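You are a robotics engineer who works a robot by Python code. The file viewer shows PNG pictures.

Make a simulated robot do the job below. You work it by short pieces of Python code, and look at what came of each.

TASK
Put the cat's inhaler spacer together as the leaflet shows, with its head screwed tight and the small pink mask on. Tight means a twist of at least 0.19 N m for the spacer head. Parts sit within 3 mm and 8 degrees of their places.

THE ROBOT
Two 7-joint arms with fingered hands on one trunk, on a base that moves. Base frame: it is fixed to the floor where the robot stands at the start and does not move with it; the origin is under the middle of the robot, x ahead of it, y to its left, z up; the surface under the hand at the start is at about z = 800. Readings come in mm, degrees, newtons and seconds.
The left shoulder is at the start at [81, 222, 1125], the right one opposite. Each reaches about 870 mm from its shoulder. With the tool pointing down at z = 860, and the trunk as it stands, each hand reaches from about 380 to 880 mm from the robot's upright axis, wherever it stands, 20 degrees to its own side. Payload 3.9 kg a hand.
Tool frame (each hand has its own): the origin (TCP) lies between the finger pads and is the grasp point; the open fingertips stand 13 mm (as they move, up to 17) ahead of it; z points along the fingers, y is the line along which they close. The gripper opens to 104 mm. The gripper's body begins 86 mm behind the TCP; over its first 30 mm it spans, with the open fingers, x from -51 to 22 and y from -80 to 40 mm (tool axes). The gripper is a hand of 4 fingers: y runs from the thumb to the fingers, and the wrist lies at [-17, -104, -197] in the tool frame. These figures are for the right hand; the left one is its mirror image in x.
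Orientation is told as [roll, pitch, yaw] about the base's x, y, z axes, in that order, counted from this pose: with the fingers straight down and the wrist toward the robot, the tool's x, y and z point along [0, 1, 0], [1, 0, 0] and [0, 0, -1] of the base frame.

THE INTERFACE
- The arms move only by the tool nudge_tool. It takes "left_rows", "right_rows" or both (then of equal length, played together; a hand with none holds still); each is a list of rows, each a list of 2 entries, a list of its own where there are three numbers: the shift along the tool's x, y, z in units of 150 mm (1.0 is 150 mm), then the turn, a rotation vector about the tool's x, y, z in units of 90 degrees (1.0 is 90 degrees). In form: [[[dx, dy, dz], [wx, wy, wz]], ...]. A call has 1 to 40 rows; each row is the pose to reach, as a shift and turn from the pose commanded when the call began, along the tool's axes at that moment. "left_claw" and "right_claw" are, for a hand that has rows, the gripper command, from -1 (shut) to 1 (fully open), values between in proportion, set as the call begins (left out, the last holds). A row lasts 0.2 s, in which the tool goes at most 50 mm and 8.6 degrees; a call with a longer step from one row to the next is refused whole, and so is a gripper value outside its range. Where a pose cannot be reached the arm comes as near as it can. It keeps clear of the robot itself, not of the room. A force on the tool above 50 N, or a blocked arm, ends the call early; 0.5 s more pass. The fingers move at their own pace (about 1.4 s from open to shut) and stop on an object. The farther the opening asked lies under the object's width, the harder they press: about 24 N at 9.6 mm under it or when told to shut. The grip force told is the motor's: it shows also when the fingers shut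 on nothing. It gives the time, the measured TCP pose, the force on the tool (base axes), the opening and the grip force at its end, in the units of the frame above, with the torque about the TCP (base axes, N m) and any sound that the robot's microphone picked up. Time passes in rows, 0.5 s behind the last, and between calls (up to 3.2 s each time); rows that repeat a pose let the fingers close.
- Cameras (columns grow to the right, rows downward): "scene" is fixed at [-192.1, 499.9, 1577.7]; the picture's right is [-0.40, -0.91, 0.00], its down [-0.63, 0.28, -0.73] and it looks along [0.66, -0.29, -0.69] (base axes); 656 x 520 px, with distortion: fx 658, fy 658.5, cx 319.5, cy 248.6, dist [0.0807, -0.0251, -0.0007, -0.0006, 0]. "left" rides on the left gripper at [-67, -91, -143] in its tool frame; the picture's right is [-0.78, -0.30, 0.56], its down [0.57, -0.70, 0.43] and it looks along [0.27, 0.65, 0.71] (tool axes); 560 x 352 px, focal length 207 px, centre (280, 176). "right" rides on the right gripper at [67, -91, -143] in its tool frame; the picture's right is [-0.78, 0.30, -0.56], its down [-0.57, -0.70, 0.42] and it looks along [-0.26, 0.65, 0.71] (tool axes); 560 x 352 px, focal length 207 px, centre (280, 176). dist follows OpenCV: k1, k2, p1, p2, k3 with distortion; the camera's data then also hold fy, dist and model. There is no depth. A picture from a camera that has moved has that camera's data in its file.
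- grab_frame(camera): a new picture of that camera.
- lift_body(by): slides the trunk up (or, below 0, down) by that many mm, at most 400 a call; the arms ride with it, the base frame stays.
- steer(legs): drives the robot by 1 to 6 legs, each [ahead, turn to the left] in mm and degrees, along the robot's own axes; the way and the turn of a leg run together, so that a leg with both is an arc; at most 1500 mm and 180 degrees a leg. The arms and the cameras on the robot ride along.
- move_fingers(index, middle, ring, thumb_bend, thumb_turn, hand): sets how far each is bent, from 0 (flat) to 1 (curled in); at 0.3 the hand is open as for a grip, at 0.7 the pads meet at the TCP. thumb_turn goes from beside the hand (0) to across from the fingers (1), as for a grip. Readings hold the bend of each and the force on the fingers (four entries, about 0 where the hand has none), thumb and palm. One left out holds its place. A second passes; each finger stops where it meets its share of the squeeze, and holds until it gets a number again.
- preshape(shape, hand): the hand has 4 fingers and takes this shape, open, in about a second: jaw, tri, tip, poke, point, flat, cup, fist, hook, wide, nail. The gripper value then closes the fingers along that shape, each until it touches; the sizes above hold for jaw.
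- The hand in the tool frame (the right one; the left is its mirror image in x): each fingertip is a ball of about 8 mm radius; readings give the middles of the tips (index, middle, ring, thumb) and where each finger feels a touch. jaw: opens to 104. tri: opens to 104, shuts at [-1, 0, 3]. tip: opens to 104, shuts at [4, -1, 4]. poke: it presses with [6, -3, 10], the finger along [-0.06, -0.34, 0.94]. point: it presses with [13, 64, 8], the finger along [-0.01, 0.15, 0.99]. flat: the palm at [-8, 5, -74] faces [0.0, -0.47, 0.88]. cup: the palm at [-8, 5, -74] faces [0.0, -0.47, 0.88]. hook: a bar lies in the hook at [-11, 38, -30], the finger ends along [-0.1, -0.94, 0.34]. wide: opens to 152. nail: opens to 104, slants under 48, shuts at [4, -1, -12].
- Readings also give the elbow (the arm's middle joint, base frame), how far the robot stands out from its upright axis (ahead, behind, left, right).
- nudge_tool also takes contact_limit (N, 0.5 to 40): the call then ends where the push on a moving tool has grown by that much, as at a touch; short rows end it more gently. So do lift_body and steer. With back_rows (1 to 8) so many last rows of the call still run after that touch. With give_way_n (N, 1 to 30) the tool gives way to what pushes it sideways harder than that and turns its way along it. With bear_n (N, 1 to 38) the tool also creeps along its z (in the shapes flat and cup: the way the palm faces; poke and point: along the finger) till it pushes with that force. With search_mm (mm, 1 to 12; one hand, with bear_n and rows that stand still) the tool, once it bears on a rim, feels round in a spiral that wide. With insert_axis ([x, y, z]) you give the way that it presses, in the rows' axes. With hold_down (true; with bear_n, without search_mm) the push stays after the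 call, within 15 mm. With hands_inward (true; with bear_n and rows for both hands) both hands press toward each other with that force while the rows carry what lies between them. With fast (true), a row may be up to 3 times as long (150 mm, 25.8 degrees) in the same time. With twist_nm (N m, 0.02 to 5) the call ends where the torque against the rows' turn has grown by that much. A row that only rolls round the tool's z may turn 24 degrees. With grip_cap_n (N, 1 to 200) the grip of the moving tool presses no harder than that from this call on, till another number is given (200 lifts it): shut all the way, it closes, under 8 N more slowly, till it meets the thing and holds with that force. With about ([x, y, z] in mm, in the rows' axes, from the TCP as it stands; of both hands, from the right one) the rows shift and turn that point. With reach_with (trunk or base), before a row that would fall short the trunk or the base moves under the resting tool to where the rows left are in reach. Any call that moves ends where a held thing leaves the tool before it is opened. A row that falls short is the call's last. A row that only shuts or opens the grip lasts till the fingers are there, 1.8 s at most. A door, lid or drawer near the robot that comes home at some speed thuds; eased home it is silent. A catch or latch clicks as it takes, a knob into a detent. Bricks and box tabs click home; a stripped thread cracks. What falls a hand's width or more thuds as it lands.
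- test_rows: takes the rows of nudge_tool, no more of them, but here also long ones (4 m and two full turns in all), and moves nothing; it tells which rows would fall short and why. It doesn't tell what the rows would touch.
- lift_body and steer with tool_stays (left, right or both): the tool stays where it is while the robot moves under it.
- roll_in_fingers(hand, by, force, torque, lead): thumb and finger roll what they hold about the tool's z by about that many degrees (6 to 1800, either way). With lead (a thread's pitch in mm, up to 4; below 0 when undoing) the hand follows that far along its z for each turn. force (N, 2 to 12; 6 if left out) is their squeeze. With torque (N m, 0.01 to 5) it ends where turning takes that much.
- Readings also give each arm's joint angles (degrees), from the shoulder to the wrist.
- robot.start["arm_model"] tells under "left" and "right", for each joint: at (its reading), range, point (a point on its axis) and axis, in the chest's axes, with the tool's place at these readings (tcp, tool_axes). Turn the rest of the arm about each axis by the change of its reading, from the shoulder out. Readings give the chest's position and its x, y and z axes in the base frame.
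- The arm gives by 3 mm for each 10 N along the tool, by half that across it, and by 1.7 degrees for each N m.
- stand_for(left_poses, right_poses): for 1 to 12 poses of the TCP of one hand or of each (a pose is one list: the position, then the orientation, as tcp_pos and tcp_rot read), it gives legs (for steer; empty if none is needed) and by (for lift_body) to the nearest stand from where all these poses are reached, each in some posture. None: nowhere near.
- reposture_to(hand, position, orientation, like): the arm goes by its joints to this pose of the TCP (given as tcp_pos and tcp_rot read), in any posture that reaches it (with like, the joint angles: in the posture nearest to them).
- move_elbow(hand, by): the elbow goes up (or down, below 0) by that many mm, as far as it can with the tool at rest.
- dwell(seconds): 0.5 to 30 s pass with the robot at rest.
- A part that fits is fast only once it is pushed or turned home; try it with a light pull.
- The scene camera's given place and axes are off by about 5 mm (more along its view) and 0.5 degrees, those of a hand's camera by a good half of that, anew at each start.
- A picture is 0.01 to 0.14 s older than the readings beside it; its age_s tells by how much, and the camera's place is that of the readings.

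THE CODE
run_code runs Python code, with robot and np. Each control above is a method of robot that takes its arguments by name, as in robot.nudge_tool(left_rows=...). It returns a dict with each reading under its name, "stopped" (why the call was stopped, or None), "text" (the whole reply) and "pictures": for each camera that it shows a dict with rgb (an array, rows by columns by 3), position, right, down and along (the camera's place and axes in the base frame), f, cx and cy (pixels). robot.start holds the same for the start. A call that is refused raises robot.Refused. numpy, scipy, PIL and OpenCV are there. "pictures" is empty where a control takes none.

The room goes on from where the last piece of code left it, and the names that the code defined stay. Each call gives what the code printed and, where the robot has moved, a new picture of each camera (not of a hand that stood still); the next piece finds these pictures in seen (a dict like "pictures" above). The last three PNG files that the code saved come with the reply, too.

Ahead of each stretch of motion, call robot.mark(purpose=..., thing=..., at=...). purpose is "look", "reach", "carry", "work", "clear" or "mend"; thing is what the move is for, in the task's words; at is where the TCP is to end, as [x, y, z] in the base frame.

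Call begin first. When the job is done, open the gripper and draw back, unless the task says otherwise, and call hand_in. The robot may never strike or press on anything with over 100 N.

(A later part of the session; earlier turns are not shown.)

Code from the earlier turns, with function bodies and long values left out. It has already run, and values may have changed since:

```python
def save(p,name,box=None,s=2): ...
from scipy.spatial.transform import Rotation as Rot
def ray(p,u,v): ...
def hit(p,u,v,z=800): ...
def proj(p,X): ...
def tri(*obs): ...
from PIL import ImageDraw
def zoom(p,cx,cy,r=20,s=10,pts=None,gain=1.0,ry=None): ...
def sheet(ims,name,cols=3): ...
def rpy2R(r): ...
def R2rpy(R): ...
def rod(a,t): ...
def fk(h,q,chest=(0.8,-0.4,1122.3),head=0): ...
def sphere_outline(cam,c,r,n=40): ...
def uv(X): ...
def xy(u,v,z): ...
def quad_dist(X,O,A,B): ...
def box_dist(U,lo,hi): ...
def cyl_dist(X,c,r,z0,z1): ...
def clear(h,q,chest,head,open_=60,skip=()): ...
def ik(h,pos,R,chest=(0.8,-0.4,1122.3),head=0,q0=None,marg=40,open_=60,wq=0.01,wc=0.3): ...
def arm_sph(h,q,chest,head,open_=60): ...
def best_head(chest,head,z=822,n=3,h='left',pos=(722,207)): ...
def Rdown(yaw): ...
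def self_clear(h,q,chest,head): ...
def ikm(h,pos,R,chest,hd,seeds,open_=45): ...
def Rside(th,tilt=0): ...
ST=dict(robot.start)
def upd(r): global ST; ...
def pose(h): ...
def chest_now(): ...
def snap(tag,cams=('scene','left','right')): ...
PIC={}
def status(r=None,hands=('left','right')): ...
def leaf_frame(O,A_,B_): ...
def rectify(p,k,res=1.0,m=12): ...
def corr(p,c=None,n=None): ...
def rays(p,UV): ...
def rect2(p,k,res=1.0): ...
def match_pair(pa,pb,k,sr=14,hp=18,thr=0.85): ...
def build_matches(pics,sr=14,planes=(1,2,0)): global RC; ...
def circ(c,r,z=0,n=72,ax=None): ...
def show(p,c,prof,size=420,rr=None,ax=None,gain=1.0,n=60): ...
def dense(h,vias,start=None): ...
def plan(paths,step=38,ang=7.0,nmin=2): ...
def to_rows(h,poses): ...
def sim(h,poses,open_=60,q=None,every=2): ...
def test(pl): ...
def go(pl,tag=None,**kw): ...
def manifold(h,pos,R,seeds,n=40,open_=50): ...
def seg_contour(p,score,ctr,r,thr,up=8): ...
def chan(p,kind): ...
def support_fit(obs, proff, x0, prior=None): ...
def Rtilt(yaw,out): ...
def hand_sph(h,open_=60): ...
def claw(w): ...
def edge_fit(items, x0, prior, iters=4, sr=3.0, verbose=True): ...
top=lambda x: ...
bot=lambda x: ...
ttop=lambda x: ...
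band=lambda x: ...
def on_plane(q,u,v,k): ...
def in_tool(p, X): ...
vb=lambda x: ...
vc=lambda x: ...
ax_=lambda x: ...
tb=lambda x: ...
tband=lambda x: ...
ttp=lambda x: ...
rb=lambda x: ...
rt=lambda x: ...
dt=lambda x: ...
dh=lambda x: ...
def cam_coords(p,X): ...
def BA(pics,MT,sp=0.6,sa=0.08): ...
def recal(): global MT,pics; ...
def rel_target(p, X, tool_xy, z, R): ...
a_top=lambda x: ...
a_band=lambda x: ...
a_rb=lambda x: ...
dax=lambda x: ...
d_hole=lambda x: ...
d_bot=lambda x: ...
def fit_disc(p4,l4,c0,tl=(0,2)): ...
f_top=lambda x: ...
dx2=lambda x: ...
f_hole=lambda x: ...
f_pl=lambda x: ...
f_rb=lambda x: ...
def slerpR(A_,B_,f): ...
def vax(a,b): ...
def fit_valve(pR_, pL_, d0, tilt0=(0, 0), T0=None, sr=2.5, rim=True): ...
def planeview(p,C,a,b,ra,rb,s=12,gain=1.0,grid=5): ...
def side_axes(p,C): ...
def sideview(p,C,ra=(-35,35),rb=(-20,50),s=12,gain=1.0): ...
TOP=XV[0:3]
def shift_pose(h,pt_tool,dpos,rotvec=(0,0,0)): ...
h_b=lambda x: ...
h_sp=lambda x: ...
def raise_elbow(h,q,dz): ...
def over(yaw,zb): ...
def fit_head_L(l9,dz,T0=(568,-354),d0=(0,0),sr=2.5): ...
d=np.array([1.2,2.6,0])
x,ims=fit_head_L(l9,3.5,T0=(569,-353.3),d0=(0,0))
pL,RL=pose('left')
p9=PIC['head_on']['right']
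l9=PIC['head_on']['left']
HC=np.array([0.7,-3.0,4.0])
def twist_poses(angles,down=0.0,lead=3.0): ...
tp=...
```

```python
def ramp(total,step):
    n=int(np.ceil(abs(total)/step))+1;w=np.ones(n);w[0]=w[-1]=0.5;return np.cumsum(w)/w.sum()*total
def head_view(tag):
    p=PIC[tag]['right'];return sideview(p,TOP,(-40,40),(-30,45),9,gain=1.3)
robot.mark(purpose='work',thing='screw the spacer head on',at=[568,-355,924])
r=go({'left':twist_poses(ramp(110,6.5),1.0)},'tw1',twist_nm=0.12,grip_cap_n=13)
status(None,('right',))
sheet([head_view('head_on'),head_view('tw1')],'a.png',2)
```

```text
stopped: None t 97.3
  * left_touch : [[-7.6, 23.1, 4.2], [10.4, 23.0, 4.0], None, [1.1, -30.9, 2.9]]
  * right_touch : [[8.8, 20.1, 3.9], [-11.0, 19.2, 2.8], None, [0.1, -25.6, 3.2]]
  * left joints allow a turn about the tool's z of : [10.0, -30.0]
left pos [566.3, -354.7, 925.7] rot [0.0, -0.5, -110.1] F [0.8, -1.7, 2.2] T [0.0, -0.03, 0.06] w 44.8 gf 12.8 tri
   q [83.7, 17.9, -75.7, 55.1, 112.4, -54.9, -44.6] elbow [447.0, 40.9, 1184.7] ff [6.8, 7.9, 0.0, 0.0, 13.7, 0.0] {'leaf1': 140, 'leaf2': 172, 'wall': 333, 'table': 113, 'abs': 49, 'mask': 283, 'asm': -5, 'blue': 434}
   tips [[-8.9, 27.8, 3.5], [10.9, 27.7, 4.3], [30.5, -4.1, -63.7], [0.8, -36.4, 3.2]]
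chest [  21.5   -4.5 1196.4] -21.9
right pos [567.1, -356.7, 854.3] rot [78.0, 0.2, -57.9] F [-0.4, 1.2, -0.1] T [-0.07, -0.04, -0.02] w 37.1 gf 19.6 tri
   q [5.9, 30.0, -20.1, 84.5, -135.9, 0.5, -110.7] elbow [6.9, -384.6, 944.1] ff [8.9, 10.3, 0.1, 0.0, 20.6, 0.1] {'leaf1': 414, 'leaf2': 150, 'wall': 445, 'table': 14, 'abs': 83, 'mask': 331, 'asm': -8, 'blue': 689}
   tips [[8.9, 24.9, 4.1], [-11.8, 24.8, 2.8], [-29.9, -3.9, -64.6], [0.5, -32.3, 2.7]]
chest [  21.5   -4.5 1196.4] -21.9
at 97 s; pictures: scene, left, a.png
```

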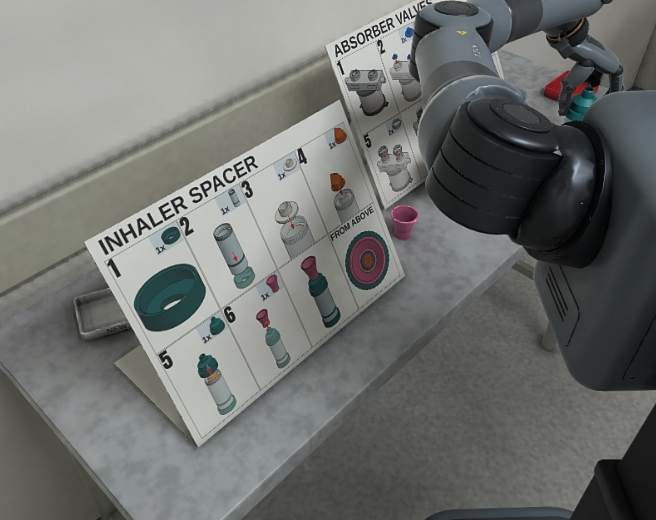

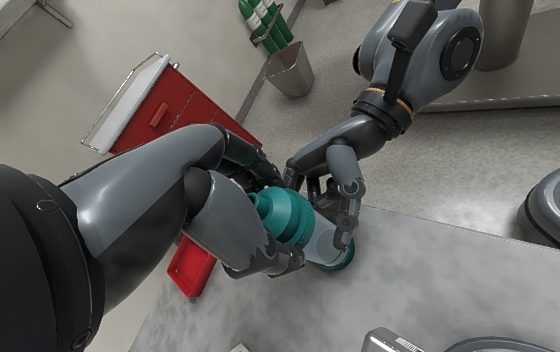

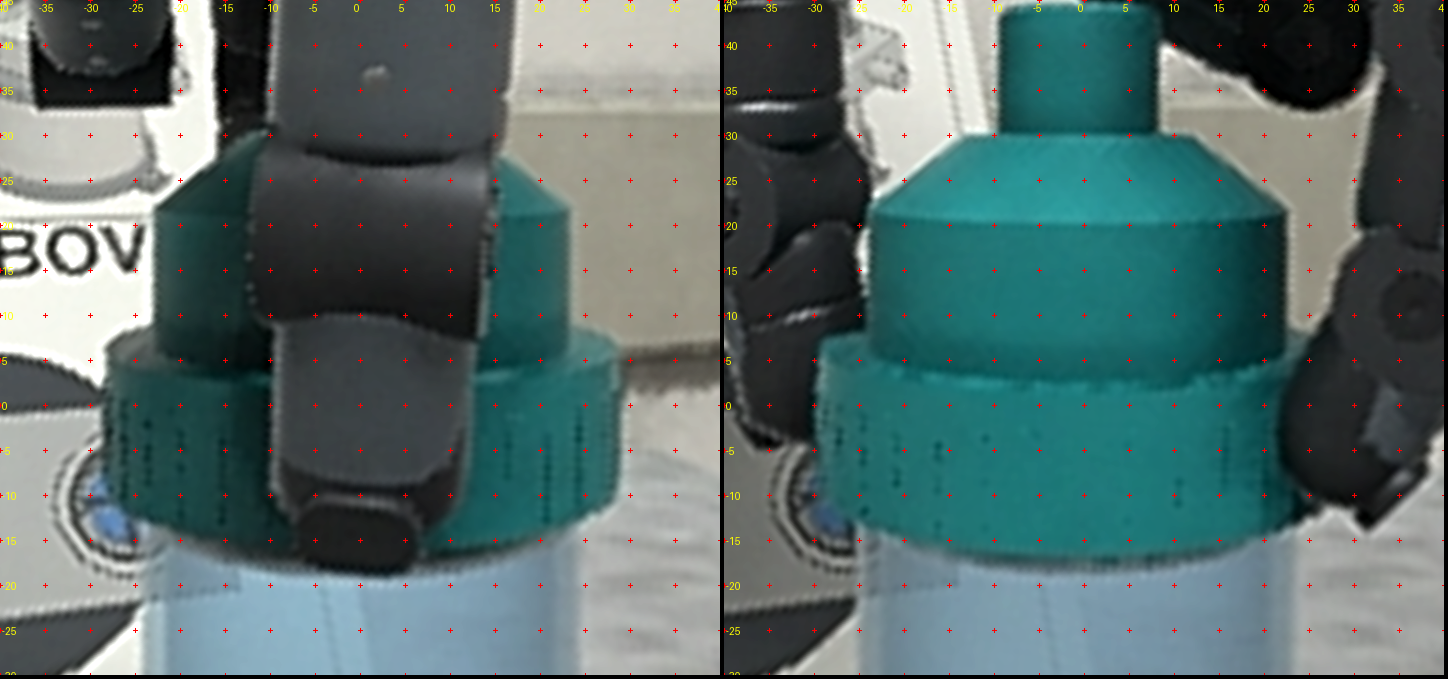

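```python
CEN=np.array([568.9,-353.6])
def back_to(yaw,z,step=15):
    p,R=pose('left');y0=ST['left_tcp_rot'][2];c0=p+R@HC;out=[(p+[0,0,0.5],R)]
    fs=ramp(yaw-y0,step)/(yaw-y0);Re=Rdown(yaw)
    for f in fs:
        R2=slerpR(R,Re,f);c=c0+(np.array([CEN[0],CEN[1],z-HC[2]])-c0)*f;out.append((c-R2@HC,R2))
    return out
print('axis by hand',pose('left')[0]+pose('left')[1]@HC, PIC['head_on']['left']['tcp']+PIC['head_on']['left']['R']@HC)
def regrip(yaw,z,cap=13):
    try: r=go({'left':back_to(yaw,z,15)},None,left_claw=claw(62))
    except robot.Refused as e:
        print('refused',e);r=go({'left':back_to(yaw,z,8.4)},None,left_claw=claw(62))
    p,R=pose('left');return go({'left':[(p,R)]*4},None,left_claw=-1,grip_cap_n=cap)
r=regrip(10,924.5)
snap('rg1');head_view('rg1').save('a.png')
```

```text
axis by hand [ 568.  -352.2  921.7] [ 569.3 -352.8  921.8]
stopped: None t 100.8
  * right_touch : [[8.3, 19.6, 4.1], [-11.2, 20.2, 4.0], None, [0.2, -26.1, 3.0]]
  * left joints allow a turn about the tool's z of : [80.0, -20.0]
left pos [572.4, -353.9, 923.5] rot [0.2, -0.2, 10.3] F [-0.1, -0.8, 0.4] T [-0.01, 0.02, -0.01] w 62.0 gf 0.0 tri
   q [98.7, 5.9, -103.1, 64.1, 72.9, -77.6, 116.2] elbow [410.7, -24.6, 1230.2] ff [0.1, 0.1, 0.1, 0.0, 0.0, 0.0] {'leaf1': 225, 'leaf2': 148, 'wall': 397, 'table': 112, 'abs': 51, 'mask': 330, 'asm': 3, 'blue': 515}
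   tips [[-10.1, 38.4, 4.1], [11.3, 39.9, 3.9], [29.4, -7.5, -54.0], [0.1, -39.4, 2.8]]
chest [  21.7   -4.  1195.1] -21.9
stopped: None t 102.6
  * left_mean force : [0.05, -0.18, 0.25]
  * left_touch : [[-6.7, 21.9, 3.8], [11.1, 22.9, 4.4], None, [0.4, -29.5, 3.4]]
  * right_mean force : [-0.04, -0.29, 0.33]
  * right_touch : [[8.8, 20.8, 3.9], [-9.9, 20.4, 4.1], None, [0.8, -25.8, 3.0]]
  * left joints allow a turn about the tool's z of : [80.0, -20.0]
left pos [572.0, -354.1, 924.0] rot [0.2, -0.3, 10.1] F [0.2, -0.6, 0.2] T [0.02, -0.06, -0.04] w 44.7 gf 12.5 tri
   q [98.7, 5.8, -103.2, 64.0, 72.8, -77.5, 116.0] elbow [409.7, -25.3, 1224.6] ff [6.2, 6.6, 0.0, 0.1, 12.5, 0.0] {'leaf1': 225, 'leaf2': 155, 'wall': 400, 'table': 112, 'abs': 52, 'mask': 330, 'asm': -6, 'blue': 515}
   tips [[-9.0, 26.6, 4.0], [11.5, 28.8, 3.8], [29.9, -7.6, -60.7], [-0.1, -36.2, 3.4]]
chest [  21.6   -4.3 1195.2] -21.9
at 103 s; pictures: scene, left, a.png
```

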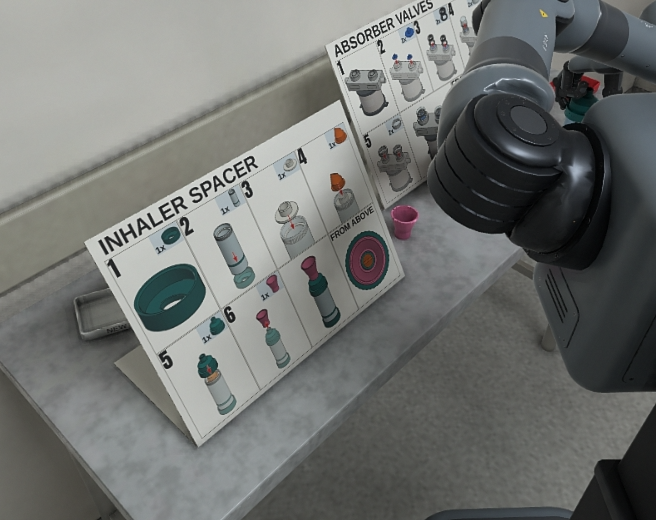

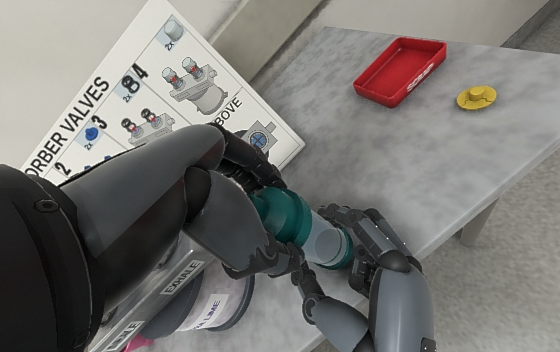

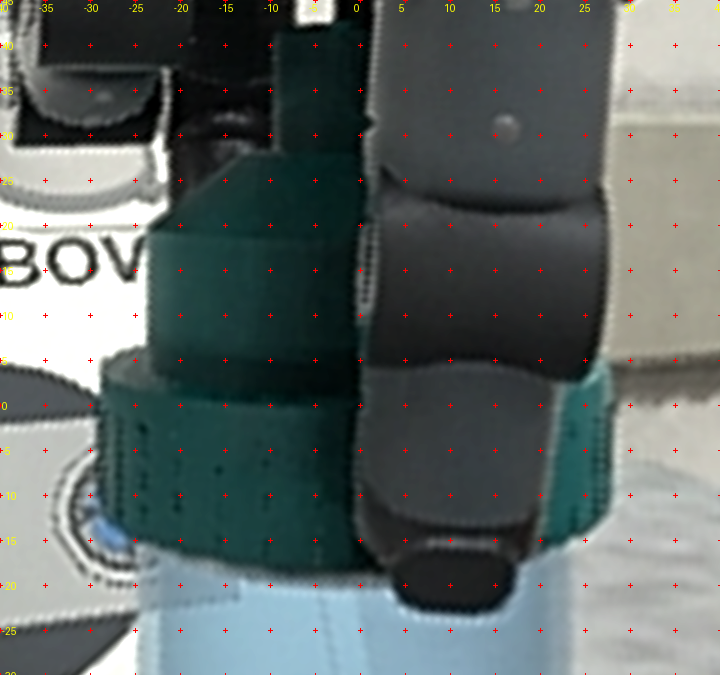

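```python
REF=PIC['head_on']['right']
def head_view(tag,ra=(-36,36),rb=(-28,50),s=8):
    p=dict(REF);p['rgb']=PIC[tag]['right']['rgb'];im=sideview(p,TOP,ra,rb,s,gain=1.3);ImageDraw.Draw(im).text((30,im.height-14),tag,fill=(255,0,0));return im
tp=twist_poses(ramp(120,6.5),1.0);test({'left':tp})
r=go({'left':tp},'tw2',twist_nm=0.12)
status(None,('right',))
sheet([head_view('head_on'),head_view('tw1'),head_view('tw2')],'a.png',3)
```

```text
every row is in reach
left fingertips at the last pose, as now bent (base frame): [[550.0, -379.0, 917.0], [568.0, -387.0, 917.0], [598.0, -360.0, 981.0], [580.0, -322.0, 918.0]]
stopped: None t 107.1
  * left_touch : [[-6.9, 22.3, 3.8], [11.1, 23.3, 4.4], None, [0.8, -30.7, 3.0]]
  * right_touch : [[9.4, 21.2, 3.9], [-10.5, 20.6, 3.8], None, [0.0, -26.6, 2.8]]
  * left joints allow a turn about the tool's z of : [10.0, -30.0]
left pos [565.9, -356.0, 921.5] rot [0.0, -0.2, -110.1] F [-1.4, 1.7, 3.8] T [0.01, 0.02, 0.06] w 44.4 gf 12.7 tri
   q [84.2, 17.3, -76.9, 54.3, 113.4, -54.4, -45.1] elbow [446.2, 40.6, 1184.4] ff [6.1, 6.7, 0.0, 0.1, 13.7, 0.0] {'leaf1': 144, 'leaf2': 172, 'wall': 336, 'table': 110, 'abs': 50, 'mask': 284, 'asm': -8, 'blue': 439}
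   tips [[-9.0, 26.6, 4.0], [10.7, 28.3, 4.7], [29.6, -3.9, -64.3], [1.1, -35.9, 2.6]]
chest [  20.7   -4.9 1197. ] -21.9
right pos [567.1, -357.3, 854.6] rot [78.0, 0.4, -58.0] F [2.6, -1.1, 0.0] T [0.05, 0.03, -0.05] w 36.3 gf 19.9 tri
   q [6.0, 30.0, -20.1, 84.3, -135.7, 0.5, -110.6] elbow [11.8, -382.7, 946.8] ff [10.6, 10.7, 0.1, 0.0, 18.6, 0.0] {'leaf1': 415, 'leaf2': 151, 'wall': 446, 'table': 14, 'abs': 84, 'mask': 333, 'asm': -9, 'blue': 691}
   tips [[9.1, 25.7, 3.4], [-11.4, 26.9, 4.2], [-29.9, -3.9, -64.6], [-0.8, -31.6, 3.2]]
chest [  20.7   -4.9 1197. ] -21.9
at 107 s; pictures: scene, left, a.png
```

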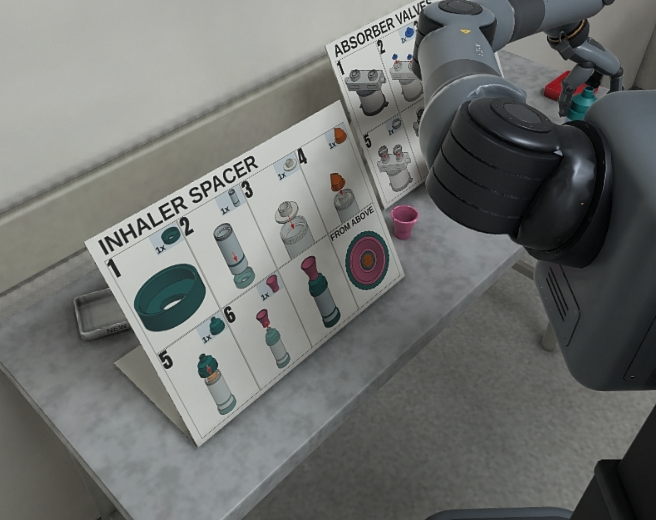

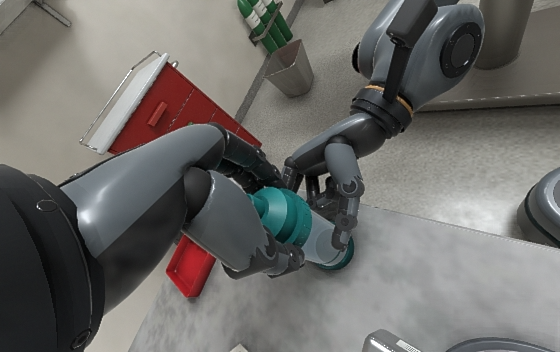

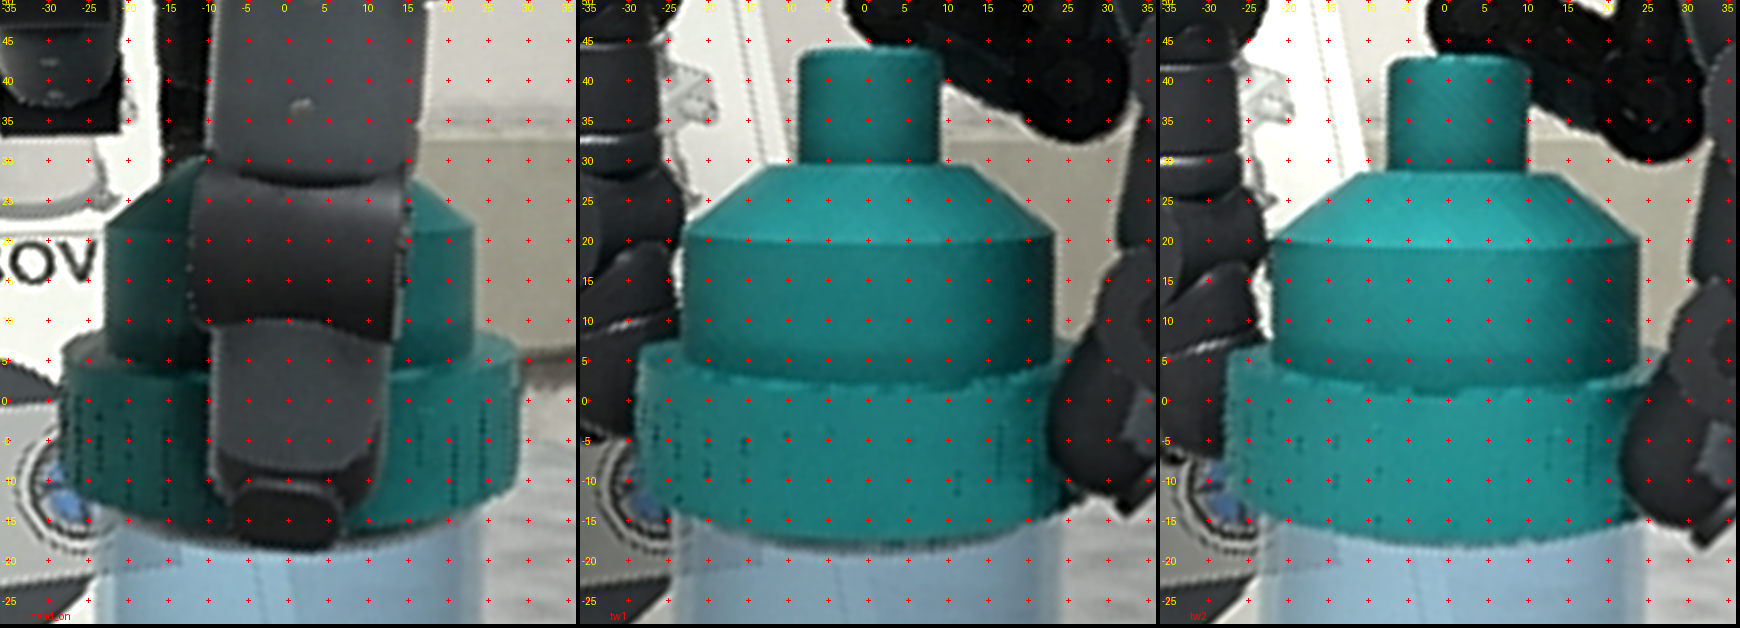

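```python
CEN=np.array([568.6,-353.4])
r=regrip(10,923.3)
r=go({'left':twist_poses(ramp(120,6.5),0.6)},'tw3',twist_nm=0.12)
status(None,('right',))
sheet([head_view('tw1'),head_view('tw2'),head_view('tw3')],'a.png',3)
```

```text
stopped: None t 111.4
  * right_touch : [[9.3, 19.5, 4.8], [-11.3, 20.5, 4.3], None, [0.4, -26.8, 2.6]]
  * left joints allow a turn about the tool's z of : [80.0, -20.0]
left pos [573.6, -354.3, 923.4] rot [-0.3, 0.1, 10.4] F [0.1, 0.5, 0.7] T [-0.03, 0.03, -0.03] w 61.6 gf 0.0 tri
   q [98.3, 6.4, -102.8, 64.3, 72.3, -77.3, 116.5] elbow [408.5, -24.4, 1224.7] ff [0.1, 0.1, 0.0, 0.0, 0.0, 0.0] {'leaf1': 221, 'leaf2': 145, 'wall': 394, 'table': 111, 'abs': 49, 'mask': 327, 'asm': 0, 'blue': 512}
   tips [[-9.9, 39.6, 3.5], [10.7, 38.9, 3.9], [30.4, -6.7, -53.8], [0.5, -40.1, 3.8]]
chest [  21.9   -4.2 1194.1] -21.9
stopped: None t 113.3
  * left_mean force : [0.0, -0.23, 0.11]
  * left_touch : [[-6.8, 21.2, 4.0], [11.2, 21.9, 3.5], None, [0.4, -31.3, 3.2]]
  * right_mean force : [-0.26, 0.37, 0.37]
  * right_touch : [[9.0, 19.3, 4.0], [-11.3, 20.4, 3.9], None, [-0.5, -25.5, 3.2]]
  * left joints allow a turn about the tool's z of : [80.0, -20.0]
left pos [573.3, -354.1, 923.0] rot [-0.3, 0.2, 10.3] F [0.6, 0.1, 0.2] T [0.02, 0.04, 0.0] w 44.8 gf 13.1 tri
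   q [98.3, 6.4, -102.8, 64.4, 72.3, -77.2, 116.4] elbow [412.4, -23.9, 1229.6] ff [6.4, 7.1, 0.0, 0.0, 13.2, 0.0] {'leaf1': 221, 'leaf2': 153, 'wall': 397, 'table': 111, 'abs': 49, 'mask': 327, 'asm': -8, 'blue': 512}
   tips [[-8.5, 25.8, 3.9], [11.1, 26.9, 3.6], [30.1, -6.1, -59.6], [-0.3, -37.6, 2.3]]
chest [  22.    -4.1 1194.1] -21.9
stopped: None t 117.8
  * left_touch : [[-7.7, 21.3, 3.7], [10.9, 21.9, 4.0], None, [0.1, -30.6, 2.9]]
  * right_touch : [[8.7, 21.4, 3.7], [-11.7, 20.4, 3.9], None, [0.5, -27.0, 3.4]]
  * left joints allow a turn about the tool's z of : [10.0, -30.0]
left pos [568.4, -357.4, 922.2] rot [-0.2, -0.1, -109.8] F [-2.5, -0.2, 3.8] T [-0.02, 0.0, 0.02] w 43.9 gf 13.2 tri
   q [84.2, 16.8, -76.5, 53.3, 113.2, -55.1, -45.0] elbow [443.9, 36.3, 1181.9] ff [6.4, 7.5, 0.0, 0.0, 13.3, 0.0] {'leaf1': 145, 'leaf2': 171, 'wall': 334, 'table': 110, 'abs': 49, 'mask': 284, 'asm': -6, 'blue': 439}
   tips [[-8.5, 25.8, 3.9], [11.1, 26.9, 3.6], [30.3, -5.0, -63.7], [-0.2, -37.1, 2.9]]
chest [  21.    -3.9 1196.5] -21.9
right pos [567.3, -357.1, 854.5] rot [78.0, 0.4, -57.9] F [2.2, -0.1, 1.2] T [0.0, 0.0, -0.09] w 36.3 gf 20.2 tri
   q [5.9, 29.9, -19.8, 84.6, -136.5, 0.8, -110.1] elbow [6.9, -387.8, 941.6] ff [10.3, 10.6, 0.0, 0.1, 18.8, 0.0] {'leaf1': 415, 'leaf2': 150, 'wall': 446, 'table': 15, 'abs': 83, 'mask': 332, 'asm': -8, 'blue': 690}
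   tips [[9.0, 25.6, 4.4], [-11.4, 26.9, 4.2], [-29.9, -3.9, -64.6], [-0.8, -31.6, 3.2]]
chest [  21.    -3.9 1196.5] -21.9
at 118 s; pictures: scene, a.png
```

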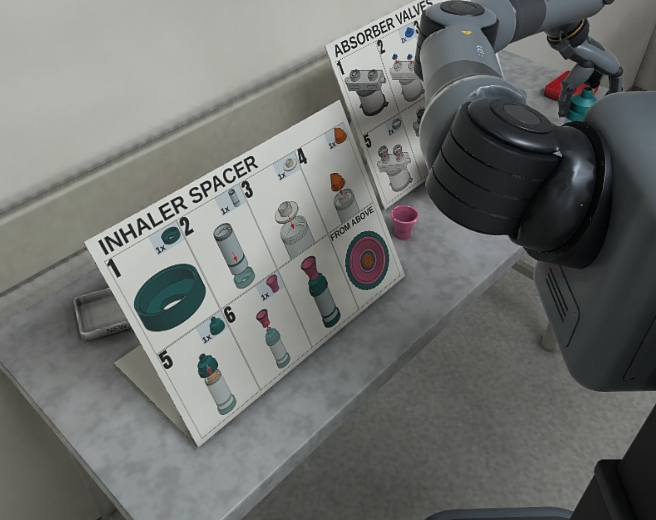

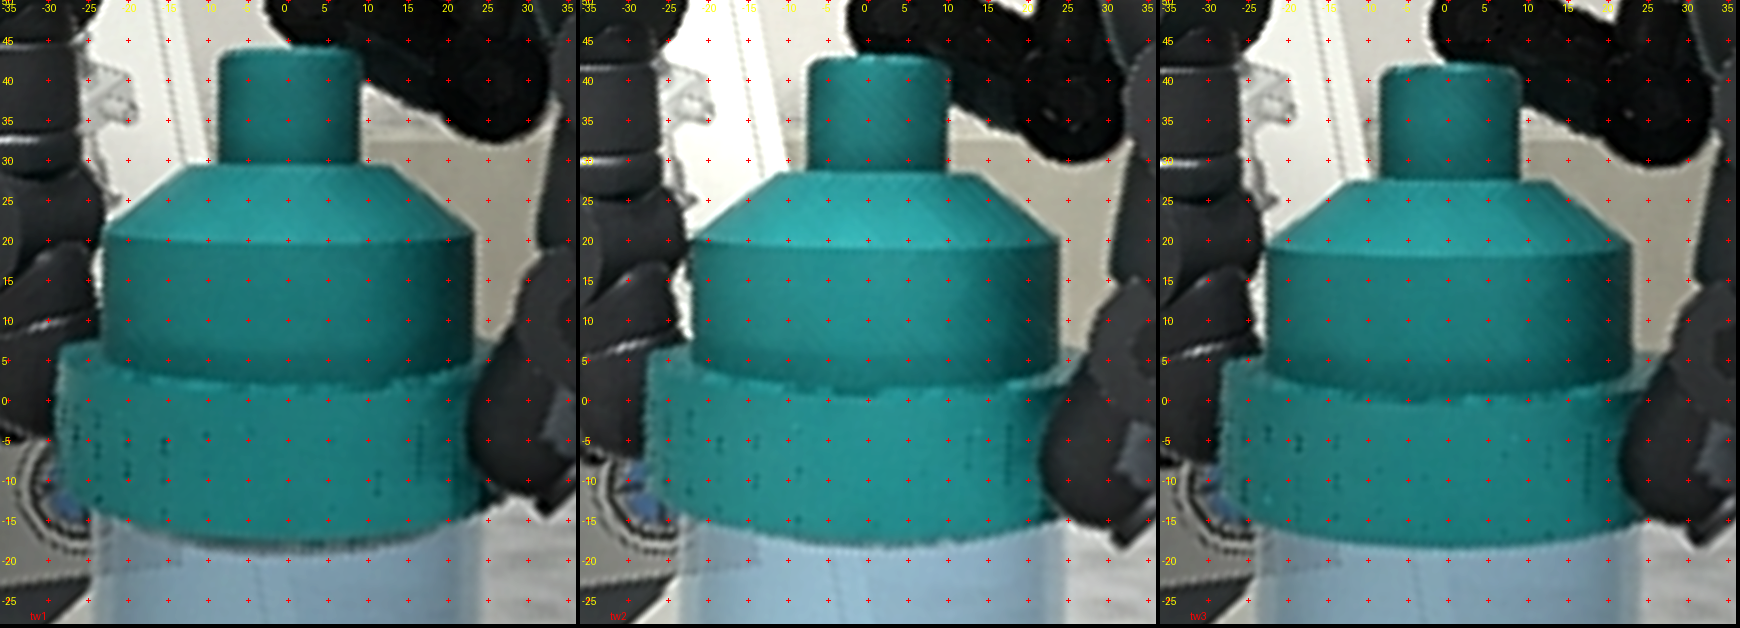

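```python
CEN=np.array([568.4,-353.2])
r=regrip(10,922.8)
r=go({'left':twist_poses(ramp(120,6.0),0.6)},'tw4',twist_nm=0.12)
status(None,('right',))
sheet([head_view('tw2'),head_view('tw3'),head_view('tw4')],'a.png',3)
```

```text
stopped: None t 121.9
  * right_touch : [[8.6, 20.0, 4.7], [-11.1, 21.0, 4.1], None, [0.0, -26.4, 3.0]]
  * left joints allow a turn about the tool's z of : [80.0, -20.0]
left pos [571.0, -352.4, 922.9] rot [0.3, -0.1, 9.8] F [0.3, 0.0, -0.4] T [0.04, 0.01, 0.02] w 62.8 gf 0.1 tri
   q [96.3, 6.5, -100.2, 64.3, 69.3, -79.4, 115.2] elbow [411.6, -22.3, 1216.2] ff [0.0, 0.0, 0.0, 0.1, 0.0, 0.0] {'leaf1': 214, 'leaf2': 146, 'wall': 396, 'table': 111, 'abs': 50, 'mask': 320, 'asm': 3, 'blue': 507}
   tips [[-10.6, 39.1, 4.6], [10.5, 38.9, 4.3], [29.6, -6.9, -54.5], [0.3, -40.6, 3.5]]
chest [  21.7   -4.5 1194.7] -21.9
stopped: None t 123.8
  * left_mean force : [0.66, -0.12, -0.01]
  * left_touch : [[-7.2, 22.6, 3.8], [11.2, 22.7, 4.2], None, [0.8, -29.7, 3.4]]
  * right_mean force : [-0.66, 0.29, 0.39]
  * right_touch : [[8.6, 20.0, 3.5], [-11.4, 20.8, 4.0], None, [0.7, -26.2, 3.0]]
  * left joints allow a turn about the tool's z of : [80.0, -20.0]
left pos [569.5, -351.6, 922.1] rot [0.5, 0.1, 9.8] F [0.8, -0.9, 0.0] T [0.02, 0.03, -0.05] w 46.0 gf 12.8 tri
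   q [96.2, 6.5, -100.1, 64.4, 69.3, -79.4, 115.1] elbow [407.7, -22.9, 1211.5] ff [6.7, 7.1, 0.0, 0.0, 13.0, 0.0] {'leaf1': 214, 'leaf2': 154, 'wall': 400, 'table': 110, 'abs': 49, 'mask': 320, 'asm': -4, 'blue': 507}
   tips [[-9.1, 28.4, 4.1], [10.9, 28.5, 3.6], [29.9, -7.0, -61.5], [0.1, -36.2, 2.9]]
chest [  21.7   -4.7 1194.7] -21.9
stopped: None t 128.5
  * left_touch : [[-7.3, 23.1, 4.4], [11.7, 23.1, 4.0], None, [1.9, -29.5, 3.0]]
  * right_touch : [[9.3, 20.3, 4.2], [-11.7, 19.3, 4.2], None, [-0.3, -25.2, 3.1]]
  * left joints allow a turn about the tool's z of : [10.0, -20.0]
left pos [567.4, -354.3, 920.4] rot [0.9, 0.2, -109.9] F [-0.3, -1.4, 0.9] T [-0.07, 0.03, 0.04] w 45.3 gf 13.3 tri
   q [83.6, 18.3, -76.6, 56.4, 111.3, -53.7, -43.6] elbow [449.4, 44.1, 1182.3] ff [6.1, 7.8, 0.1, 0.1, 12.4, 0.0] {'leaf1': 139, 'leaf2': 170, 'wall': 337, 'table': 109, 'abs': 48, 'mask': 281, 'asm': -5, 'blue': 433}
   tips [[-9.1, 28.4, 4.1], [10.9, 28.5, 3.6], [29.7, -3.1, -64.5], [0.1, -36.2, 2.9]]
chest [  21.3   -5.  1196.7] -21.9
right pos [567.2, -357.0, 854.5] rot [78.0, 0.3, -57.8] F [0.9, 0.7, 1.0] T [-0.01, 0.0, -0.06] w 36.8 gf 20.1 tri
   q [5.9, 29.9, -19.9, 84.6, -136.3, 0.7, -110.2] elbow [6.7, -384.3, 942.4] ff [10.0, 9.6, 0.1, 0.0, 19.7, 0.0] {'leaf1': 415, 'leaf2': 150, 'wall': 446, 'table': 15, 'abs': 83, 'mask': 332, 'asm': -9, 'blue': 690}
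   tips [[9.0, 24.4, 4.0], [-11.5, 24.9, 4.0], [-29.9, -3.9, -64.6], [0.2, -31.8, 3.3]]
chest [  21.3   -5.  1196.7] -21.9
at 129 s; pictures: scene, a.png
```

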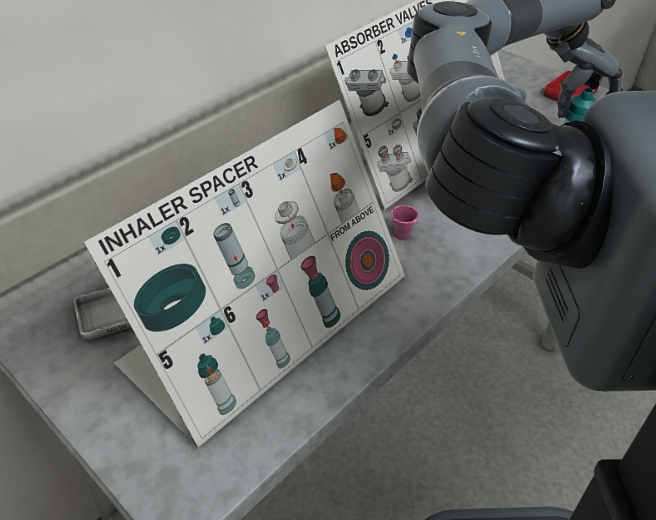

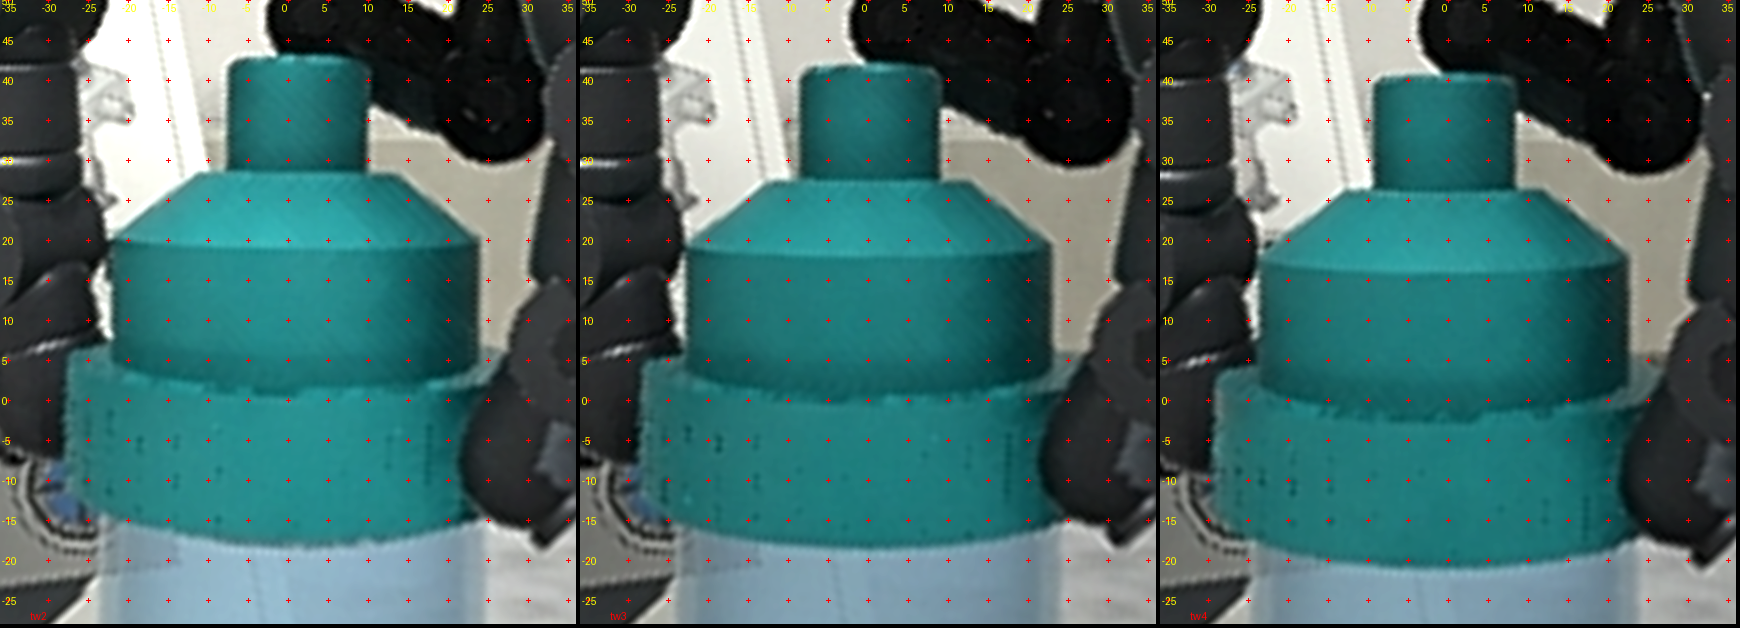

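```python
CEN=np.array([568.9,-353.0])
r=regrip(10,921.2)
r=go({'left':twist_poses(ramp(120,4.5),0.6)},'tw5',twist_nm=0.12)
status(None,('right',))
sheet([head_view('tw3'),head_view('tw4'),head_view('tw5')],'a.png',3)
```

```text
stopped: None t 131.9
  * right_touch : [[8.9, 19.5, 3.6], [-10.9, 19.4, 4.4], None, [0.1, -26.6, 2.3]]
  * left joints allow a turn about the tool's z of : [80.0, -20.0]
left pos [570.1, -353.8, 920.6] rot [0.3, 0.1, 9.9] F [0.4, 0.4, 0.0] T [0.03, -0.02, -0.02] w 62.7 gf 0.0 tri
   q [95.5, 6.0, -99.7, 63.5, 68.7, -79.5, 115.0] elbow [412.2, -19.7, 1213.0] ff [0.0, 0.1, 0.1, 0.0, 0.0, 0.0] {'leaf1': 215, 'leaf2': 147, 'wall': 398, 'table': 109, 'abs': 50, 'mask': 319, 'asm': 4, 'blue': 508}
   tips [[-10.4, 38.7, 4.3], [10.6, 38.9, 4.0], [30.1, -7.4, -54.3], [-0.7, -39.7, 3.3]]
chest [  21.4   -5.1 1197.1] -21.9
stopped: None t 133.8
  * left_mean force : [0.49, -0.27, 0.1]
  * left_touch : [[-7.1, 22.4, 4.2], [9.4, 23.7, 3.9], None, [0.6, -29.9, 2.6]]
  * right_mean force : [-0.5, 0.42, 0.41]
  * right_touch : [[8.4, 20.5, 4.3], [-11.5, 19.6, 3.8], None, [0.5, -25.8, 3.3]]
  * left joints allow a turn about the tool's z of : [80.0, -20.0]
left pos [570.1, -353.6, 920.9] rot [0.1, 0.1, 9.7] F [1.2, -1.1, -0.1] T [0.02, -0.02, 0.0] w 44.8 gf 13.2 tri
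   q [95.5, 6.4, -99.7, 64.0, 68.5, -79.3, 115.1] elbow [411.7, -19.9, 1215.5] ff [6.2, 7.5, 0.0, 0.0, 12.5, 0.1] {'leaf1': 213, 'leaf2': 154, 'wall': 399, 'table': 110, 'abs': 49, 'mask': 319, 'asm': -6, 'blue': 507}
   tips [[-8.8, 27.9, 3.6], [11.2, 29.2, 3.6], [29.9, -7.3, -61.8], [0.6, -35.5, 2.5]]
chest [  21.5   -4.9 1197.1] -21.9
stopped: stopped in row 15 (left hand): the torque grew by the amount asked; the commanded pose is now the measured one t 137.3
  * left_touch : [[-7.5, 22.5, 3.6], [9.1, 23.1, 4.2], None, [1.1, -30.2, 3.1]]
  * right_touch : [[9.0, 20.8, 3.4], [-11.2, 19.8, 4.3], None, [0.0, -25.9, 2.7]]
  * left joints allow a turn about the tool's z of : [20.0, -80.0]
  * stopped in row 15 (left hand) : the torque grew by the amount asked; the commanded pose is now the measured one
left pos [570.1, -356.7, 920.4] rot [0.6, 0.1, -48.3] F [-1.7, 0.0, -0.3] T [0.01, -0.03, 0.11] w 43.9 gf 13.2 tri
   q [95.0, 24.7, -103.3, 82.4, 61.7, -41.7, 71.3] elbow [455.0, 56.8, 1237.5] ff [5.9, 7.8, 0.0, 0.1, 14.0, 0.1] {'leaf1': 168, 'leaf2': 166, 'wall': 362, 'table': 110, 'abs': 65, 'mask': 297, 'asm': -6, 'blue': 460}
   tips [[-8.8, 27.9, 3.6], [11.1, 28.2, 3.5], [30.8, -4.1, -64.5], [0.6, -35.5, 2.5]]
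chest [  21.3   -5.3 1197.1] -21.9
right pos [567.3, -357.2, 854.3] rot [78.0, 0.3, -58.0] F [0.3, 1.2, 0.5] T [-0.01, -0.02, -0.1] w 36.7 gf 20.1 tri
   q [5.9, 29.7, -19.8, 84.5, -136.3, 0.7, -110.4] elbow [7.1, -383.0, 945.7] ff [10.0, 9.4, 0.1, 0.1, 19.3, 0.0] {'leaf1': 415, 'leaf2': 150, 'wall': 445, 'table': 16, 'abs': 83, 'mask': 332, 'asm': -9, 'blue': 690}
   tips [[9.0, 24.4, 4.0], [-11.5, 24.9, 4.0], [-29.9, -3.9, -64.6], [0.2, -31.8, 3.3]]
chest [  21.3   -5.3 1197.1] -21.9
at 137 s; pictures: scene, left, a.png
```

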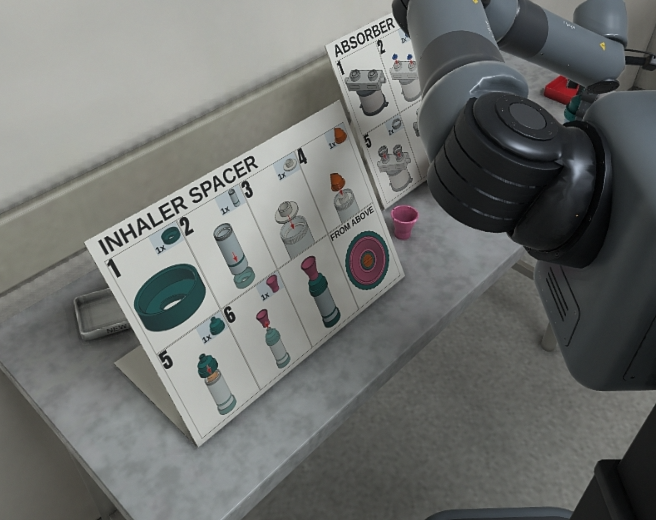

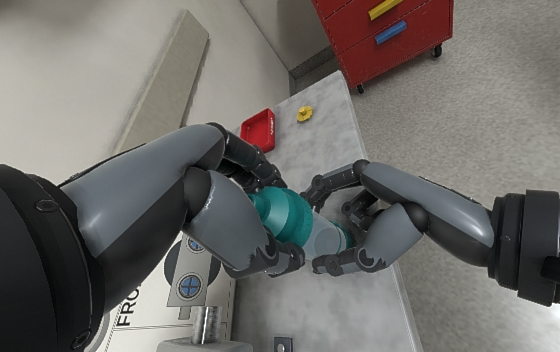

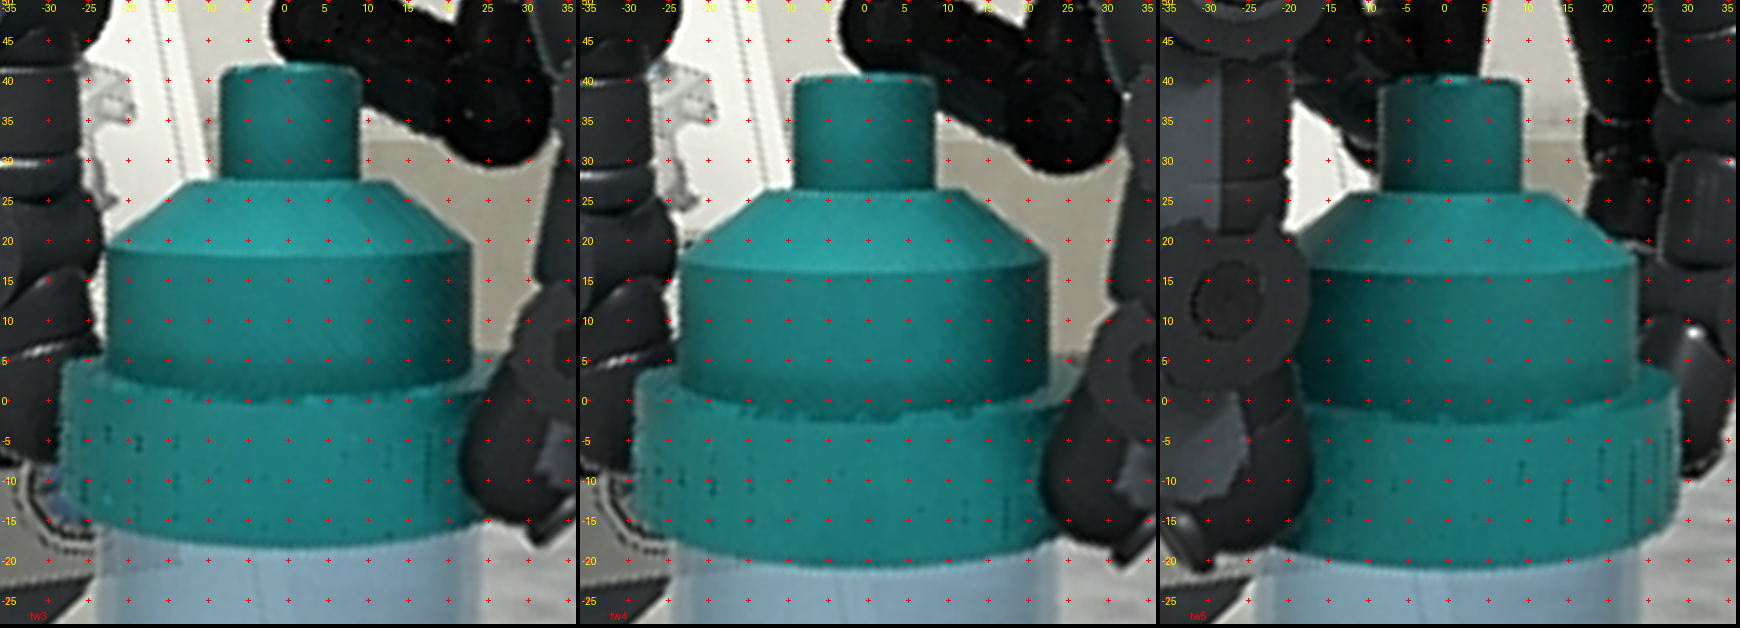

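```python
robot.mark(purpose='work',thing='tighten the spacer head',at=pose('left')[0].tolist())
r=go({'left':twist_poses(ramp(36,1.5),0.3)},'tw6',twist_nm=0.15,grip_cap_n=22)
status(None,('right',))
sheet([head_view('tw5'),head_view('tw6')],'a.png',3)
```

```text
stopped: stopped in row 7 (left hand): the torque grew by the amount asked; the commanded pose is now the measured one t 140.3
  * left_touch : [[-7.0, 21.3, 4.4], [10.5, 23.2, 4.6], None, [1.4, -30.7, 3.3]]
  * right_touch : [[8.8, 20.0, 3.5], [-10.7, 19.4, 3.3], None, [-0.3, -26.4, 4.0]]
  * left joints allow a turn about the tool's z of : [20.0, -80.0]
  * stopped in row 7 (left hand) : the torque grew by the amount asked; the commanded pose is now the measured one
left pos [569.8, -357.1, 920.4] rot [0.4, 0.1, -55.7] F [-1.2, 0.1, 0.3] T [0.03, 0.0, 0.19] w 41.1 gf 21.4 tri
   q [94.6, 25.6, -102.9, 82.0, 65.3, -37.4, 61.4] elbow [459.9, 60.3, 1238.0] ff [10.0, 13.3, 0.1, 0.1, 24.0, 0.1] {'leaf1': 165, 'leaf2': 169, 'wall': 359, 'table': 109, 'abs': 61, 'mask': 295, 'asm': -7, 'blue': 456}
   tips [[-9.0, 26.9, 4.0], [11.1, 28.2, 3.5], [30.8, -4.1, -64.5], [0.6, -35.5, 2.5]]
chest [  21.4   -4.8 1197.1] -21.9
right pos [568.4, -357.0, 853.9] rot [78.0, 0.3, -58.5] F [0.2, 0.6, 0.9] T [-0.03, 0.01, -0.21] w 36.6 gf 20.2 tri
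   q [5.4, 28.6, -18.8, 84.6, -136.9, 1.0, -111.2] elbow [8.4, -375.8, 939.7] ff [9.5, 9.3, 0.0, 0.0, 19.6, 0.0] {'leaf1': 413, 'leaf2': 150, 'wall': 445, 'table': 16, 'abs': 84, 'mask': 333, 'asm': -10, 'blue': 691}
   tips [[9.0, 24.4, 4.0], [-11.5, 24.9, 4.0], [-29.9, -3.9, -64.6], [0.2, -31.8, 3.3]]
chest [  21.4   -4.8 1197.1] -21.9
at 140 s; pictures: scene, left, a.png
```

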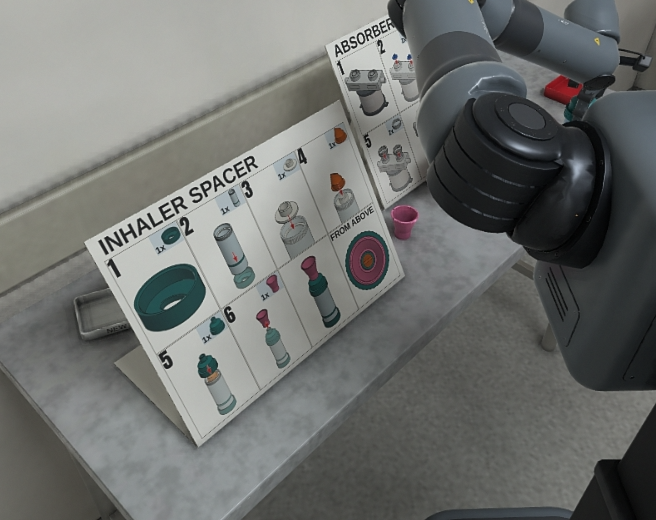

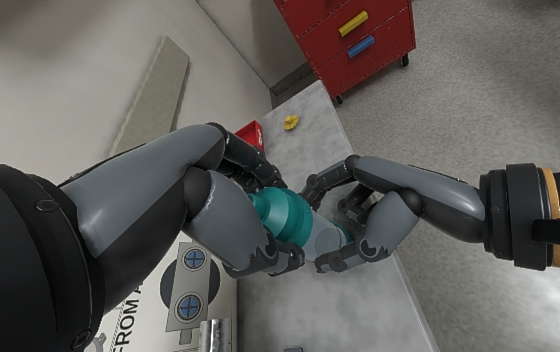

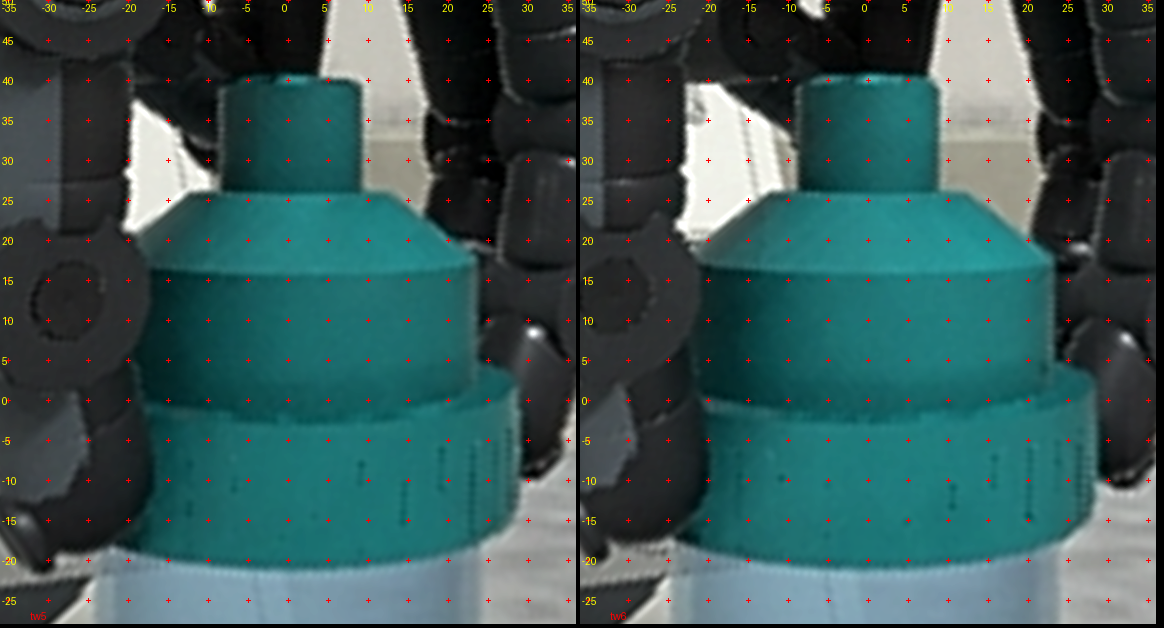

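```python
r=go({'left':twist_poses([0.8,1.6,2.4,3.2,4.0],0.0)},'tw7',twist_nm=0.16)
status(None,('right',))
```

```text
stopped: None t 141.8
  * left_touch : [[-7.8, 21.7, 4.2], [9.2, 23.1, 4.2], None, [1.6, -30.2, 3.0]]
  * right_touch : [[9.1, 20.8, 4.0], [-11.4, 20.2, 3.6], None, [0.1, -26.1, 2.9]]
  * left joints allow a turn about the tool's z of : [10.0, -90.0]
left pos [569.1, -357.2, 920.1] rot [0.5, 0.1, -59.6] F [-0.3, 0.0, -0.8] T [-0.03, 0.04, 0.31] w 40.9 gf 22.2 tri
   q [94.5, 25.8, -102.7, 81.5, 68.0, -35.3, 55.4] elbow [458.3, 62.6, 1238.5] ff [10.1, 13.0, 0.0, 0.1, 24.5, 0.0] {'leaf1': 165, 'leaf2': 171, 'wall': 358, 'table': 109, 'abs': 60, 'mask': 295, 'asm': -8, 'blue': 455}
   tips [[-9.0, 26.9, 4.0], [11.1, 28.2, 3.5], [30.8, -4.1, -64.5], [0.6, -35.5, 2.5]]
chest [  21.4   -4.8 1197.1] -21.9
right pos [568.4, -357.2, 853.9] rot [78.0, 0.3, -58.8] F [0.7, 1.3, 1.3] T [0.02, 0.01, -0.24] w 36.4 gf 19.7 tri
   q [5.2, 28.3, -18.6, 84.6, -137.0, 1.1, -111.3] elbow [9.6, -374.6, 941.0] ff [10.3, 10.1, 0.0, 0.0, 20.5, 0.0] {'leaf1': 413, 'leaf2': 150, 'wall': 446, 'table': 15, 'abs': 84, 'mask': 333, 'asm': -10, 'blue': 691}
   tips [[9.0, 24.4, 4.0], [-11.5, 24.9, 4.0], [-29.9, -3.9, -64.6], [0.2, -31.8, 3.3]]
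chest [  21.4   -4.8 1197.1] -21.9
at 142 s; pictures: scene, left
```

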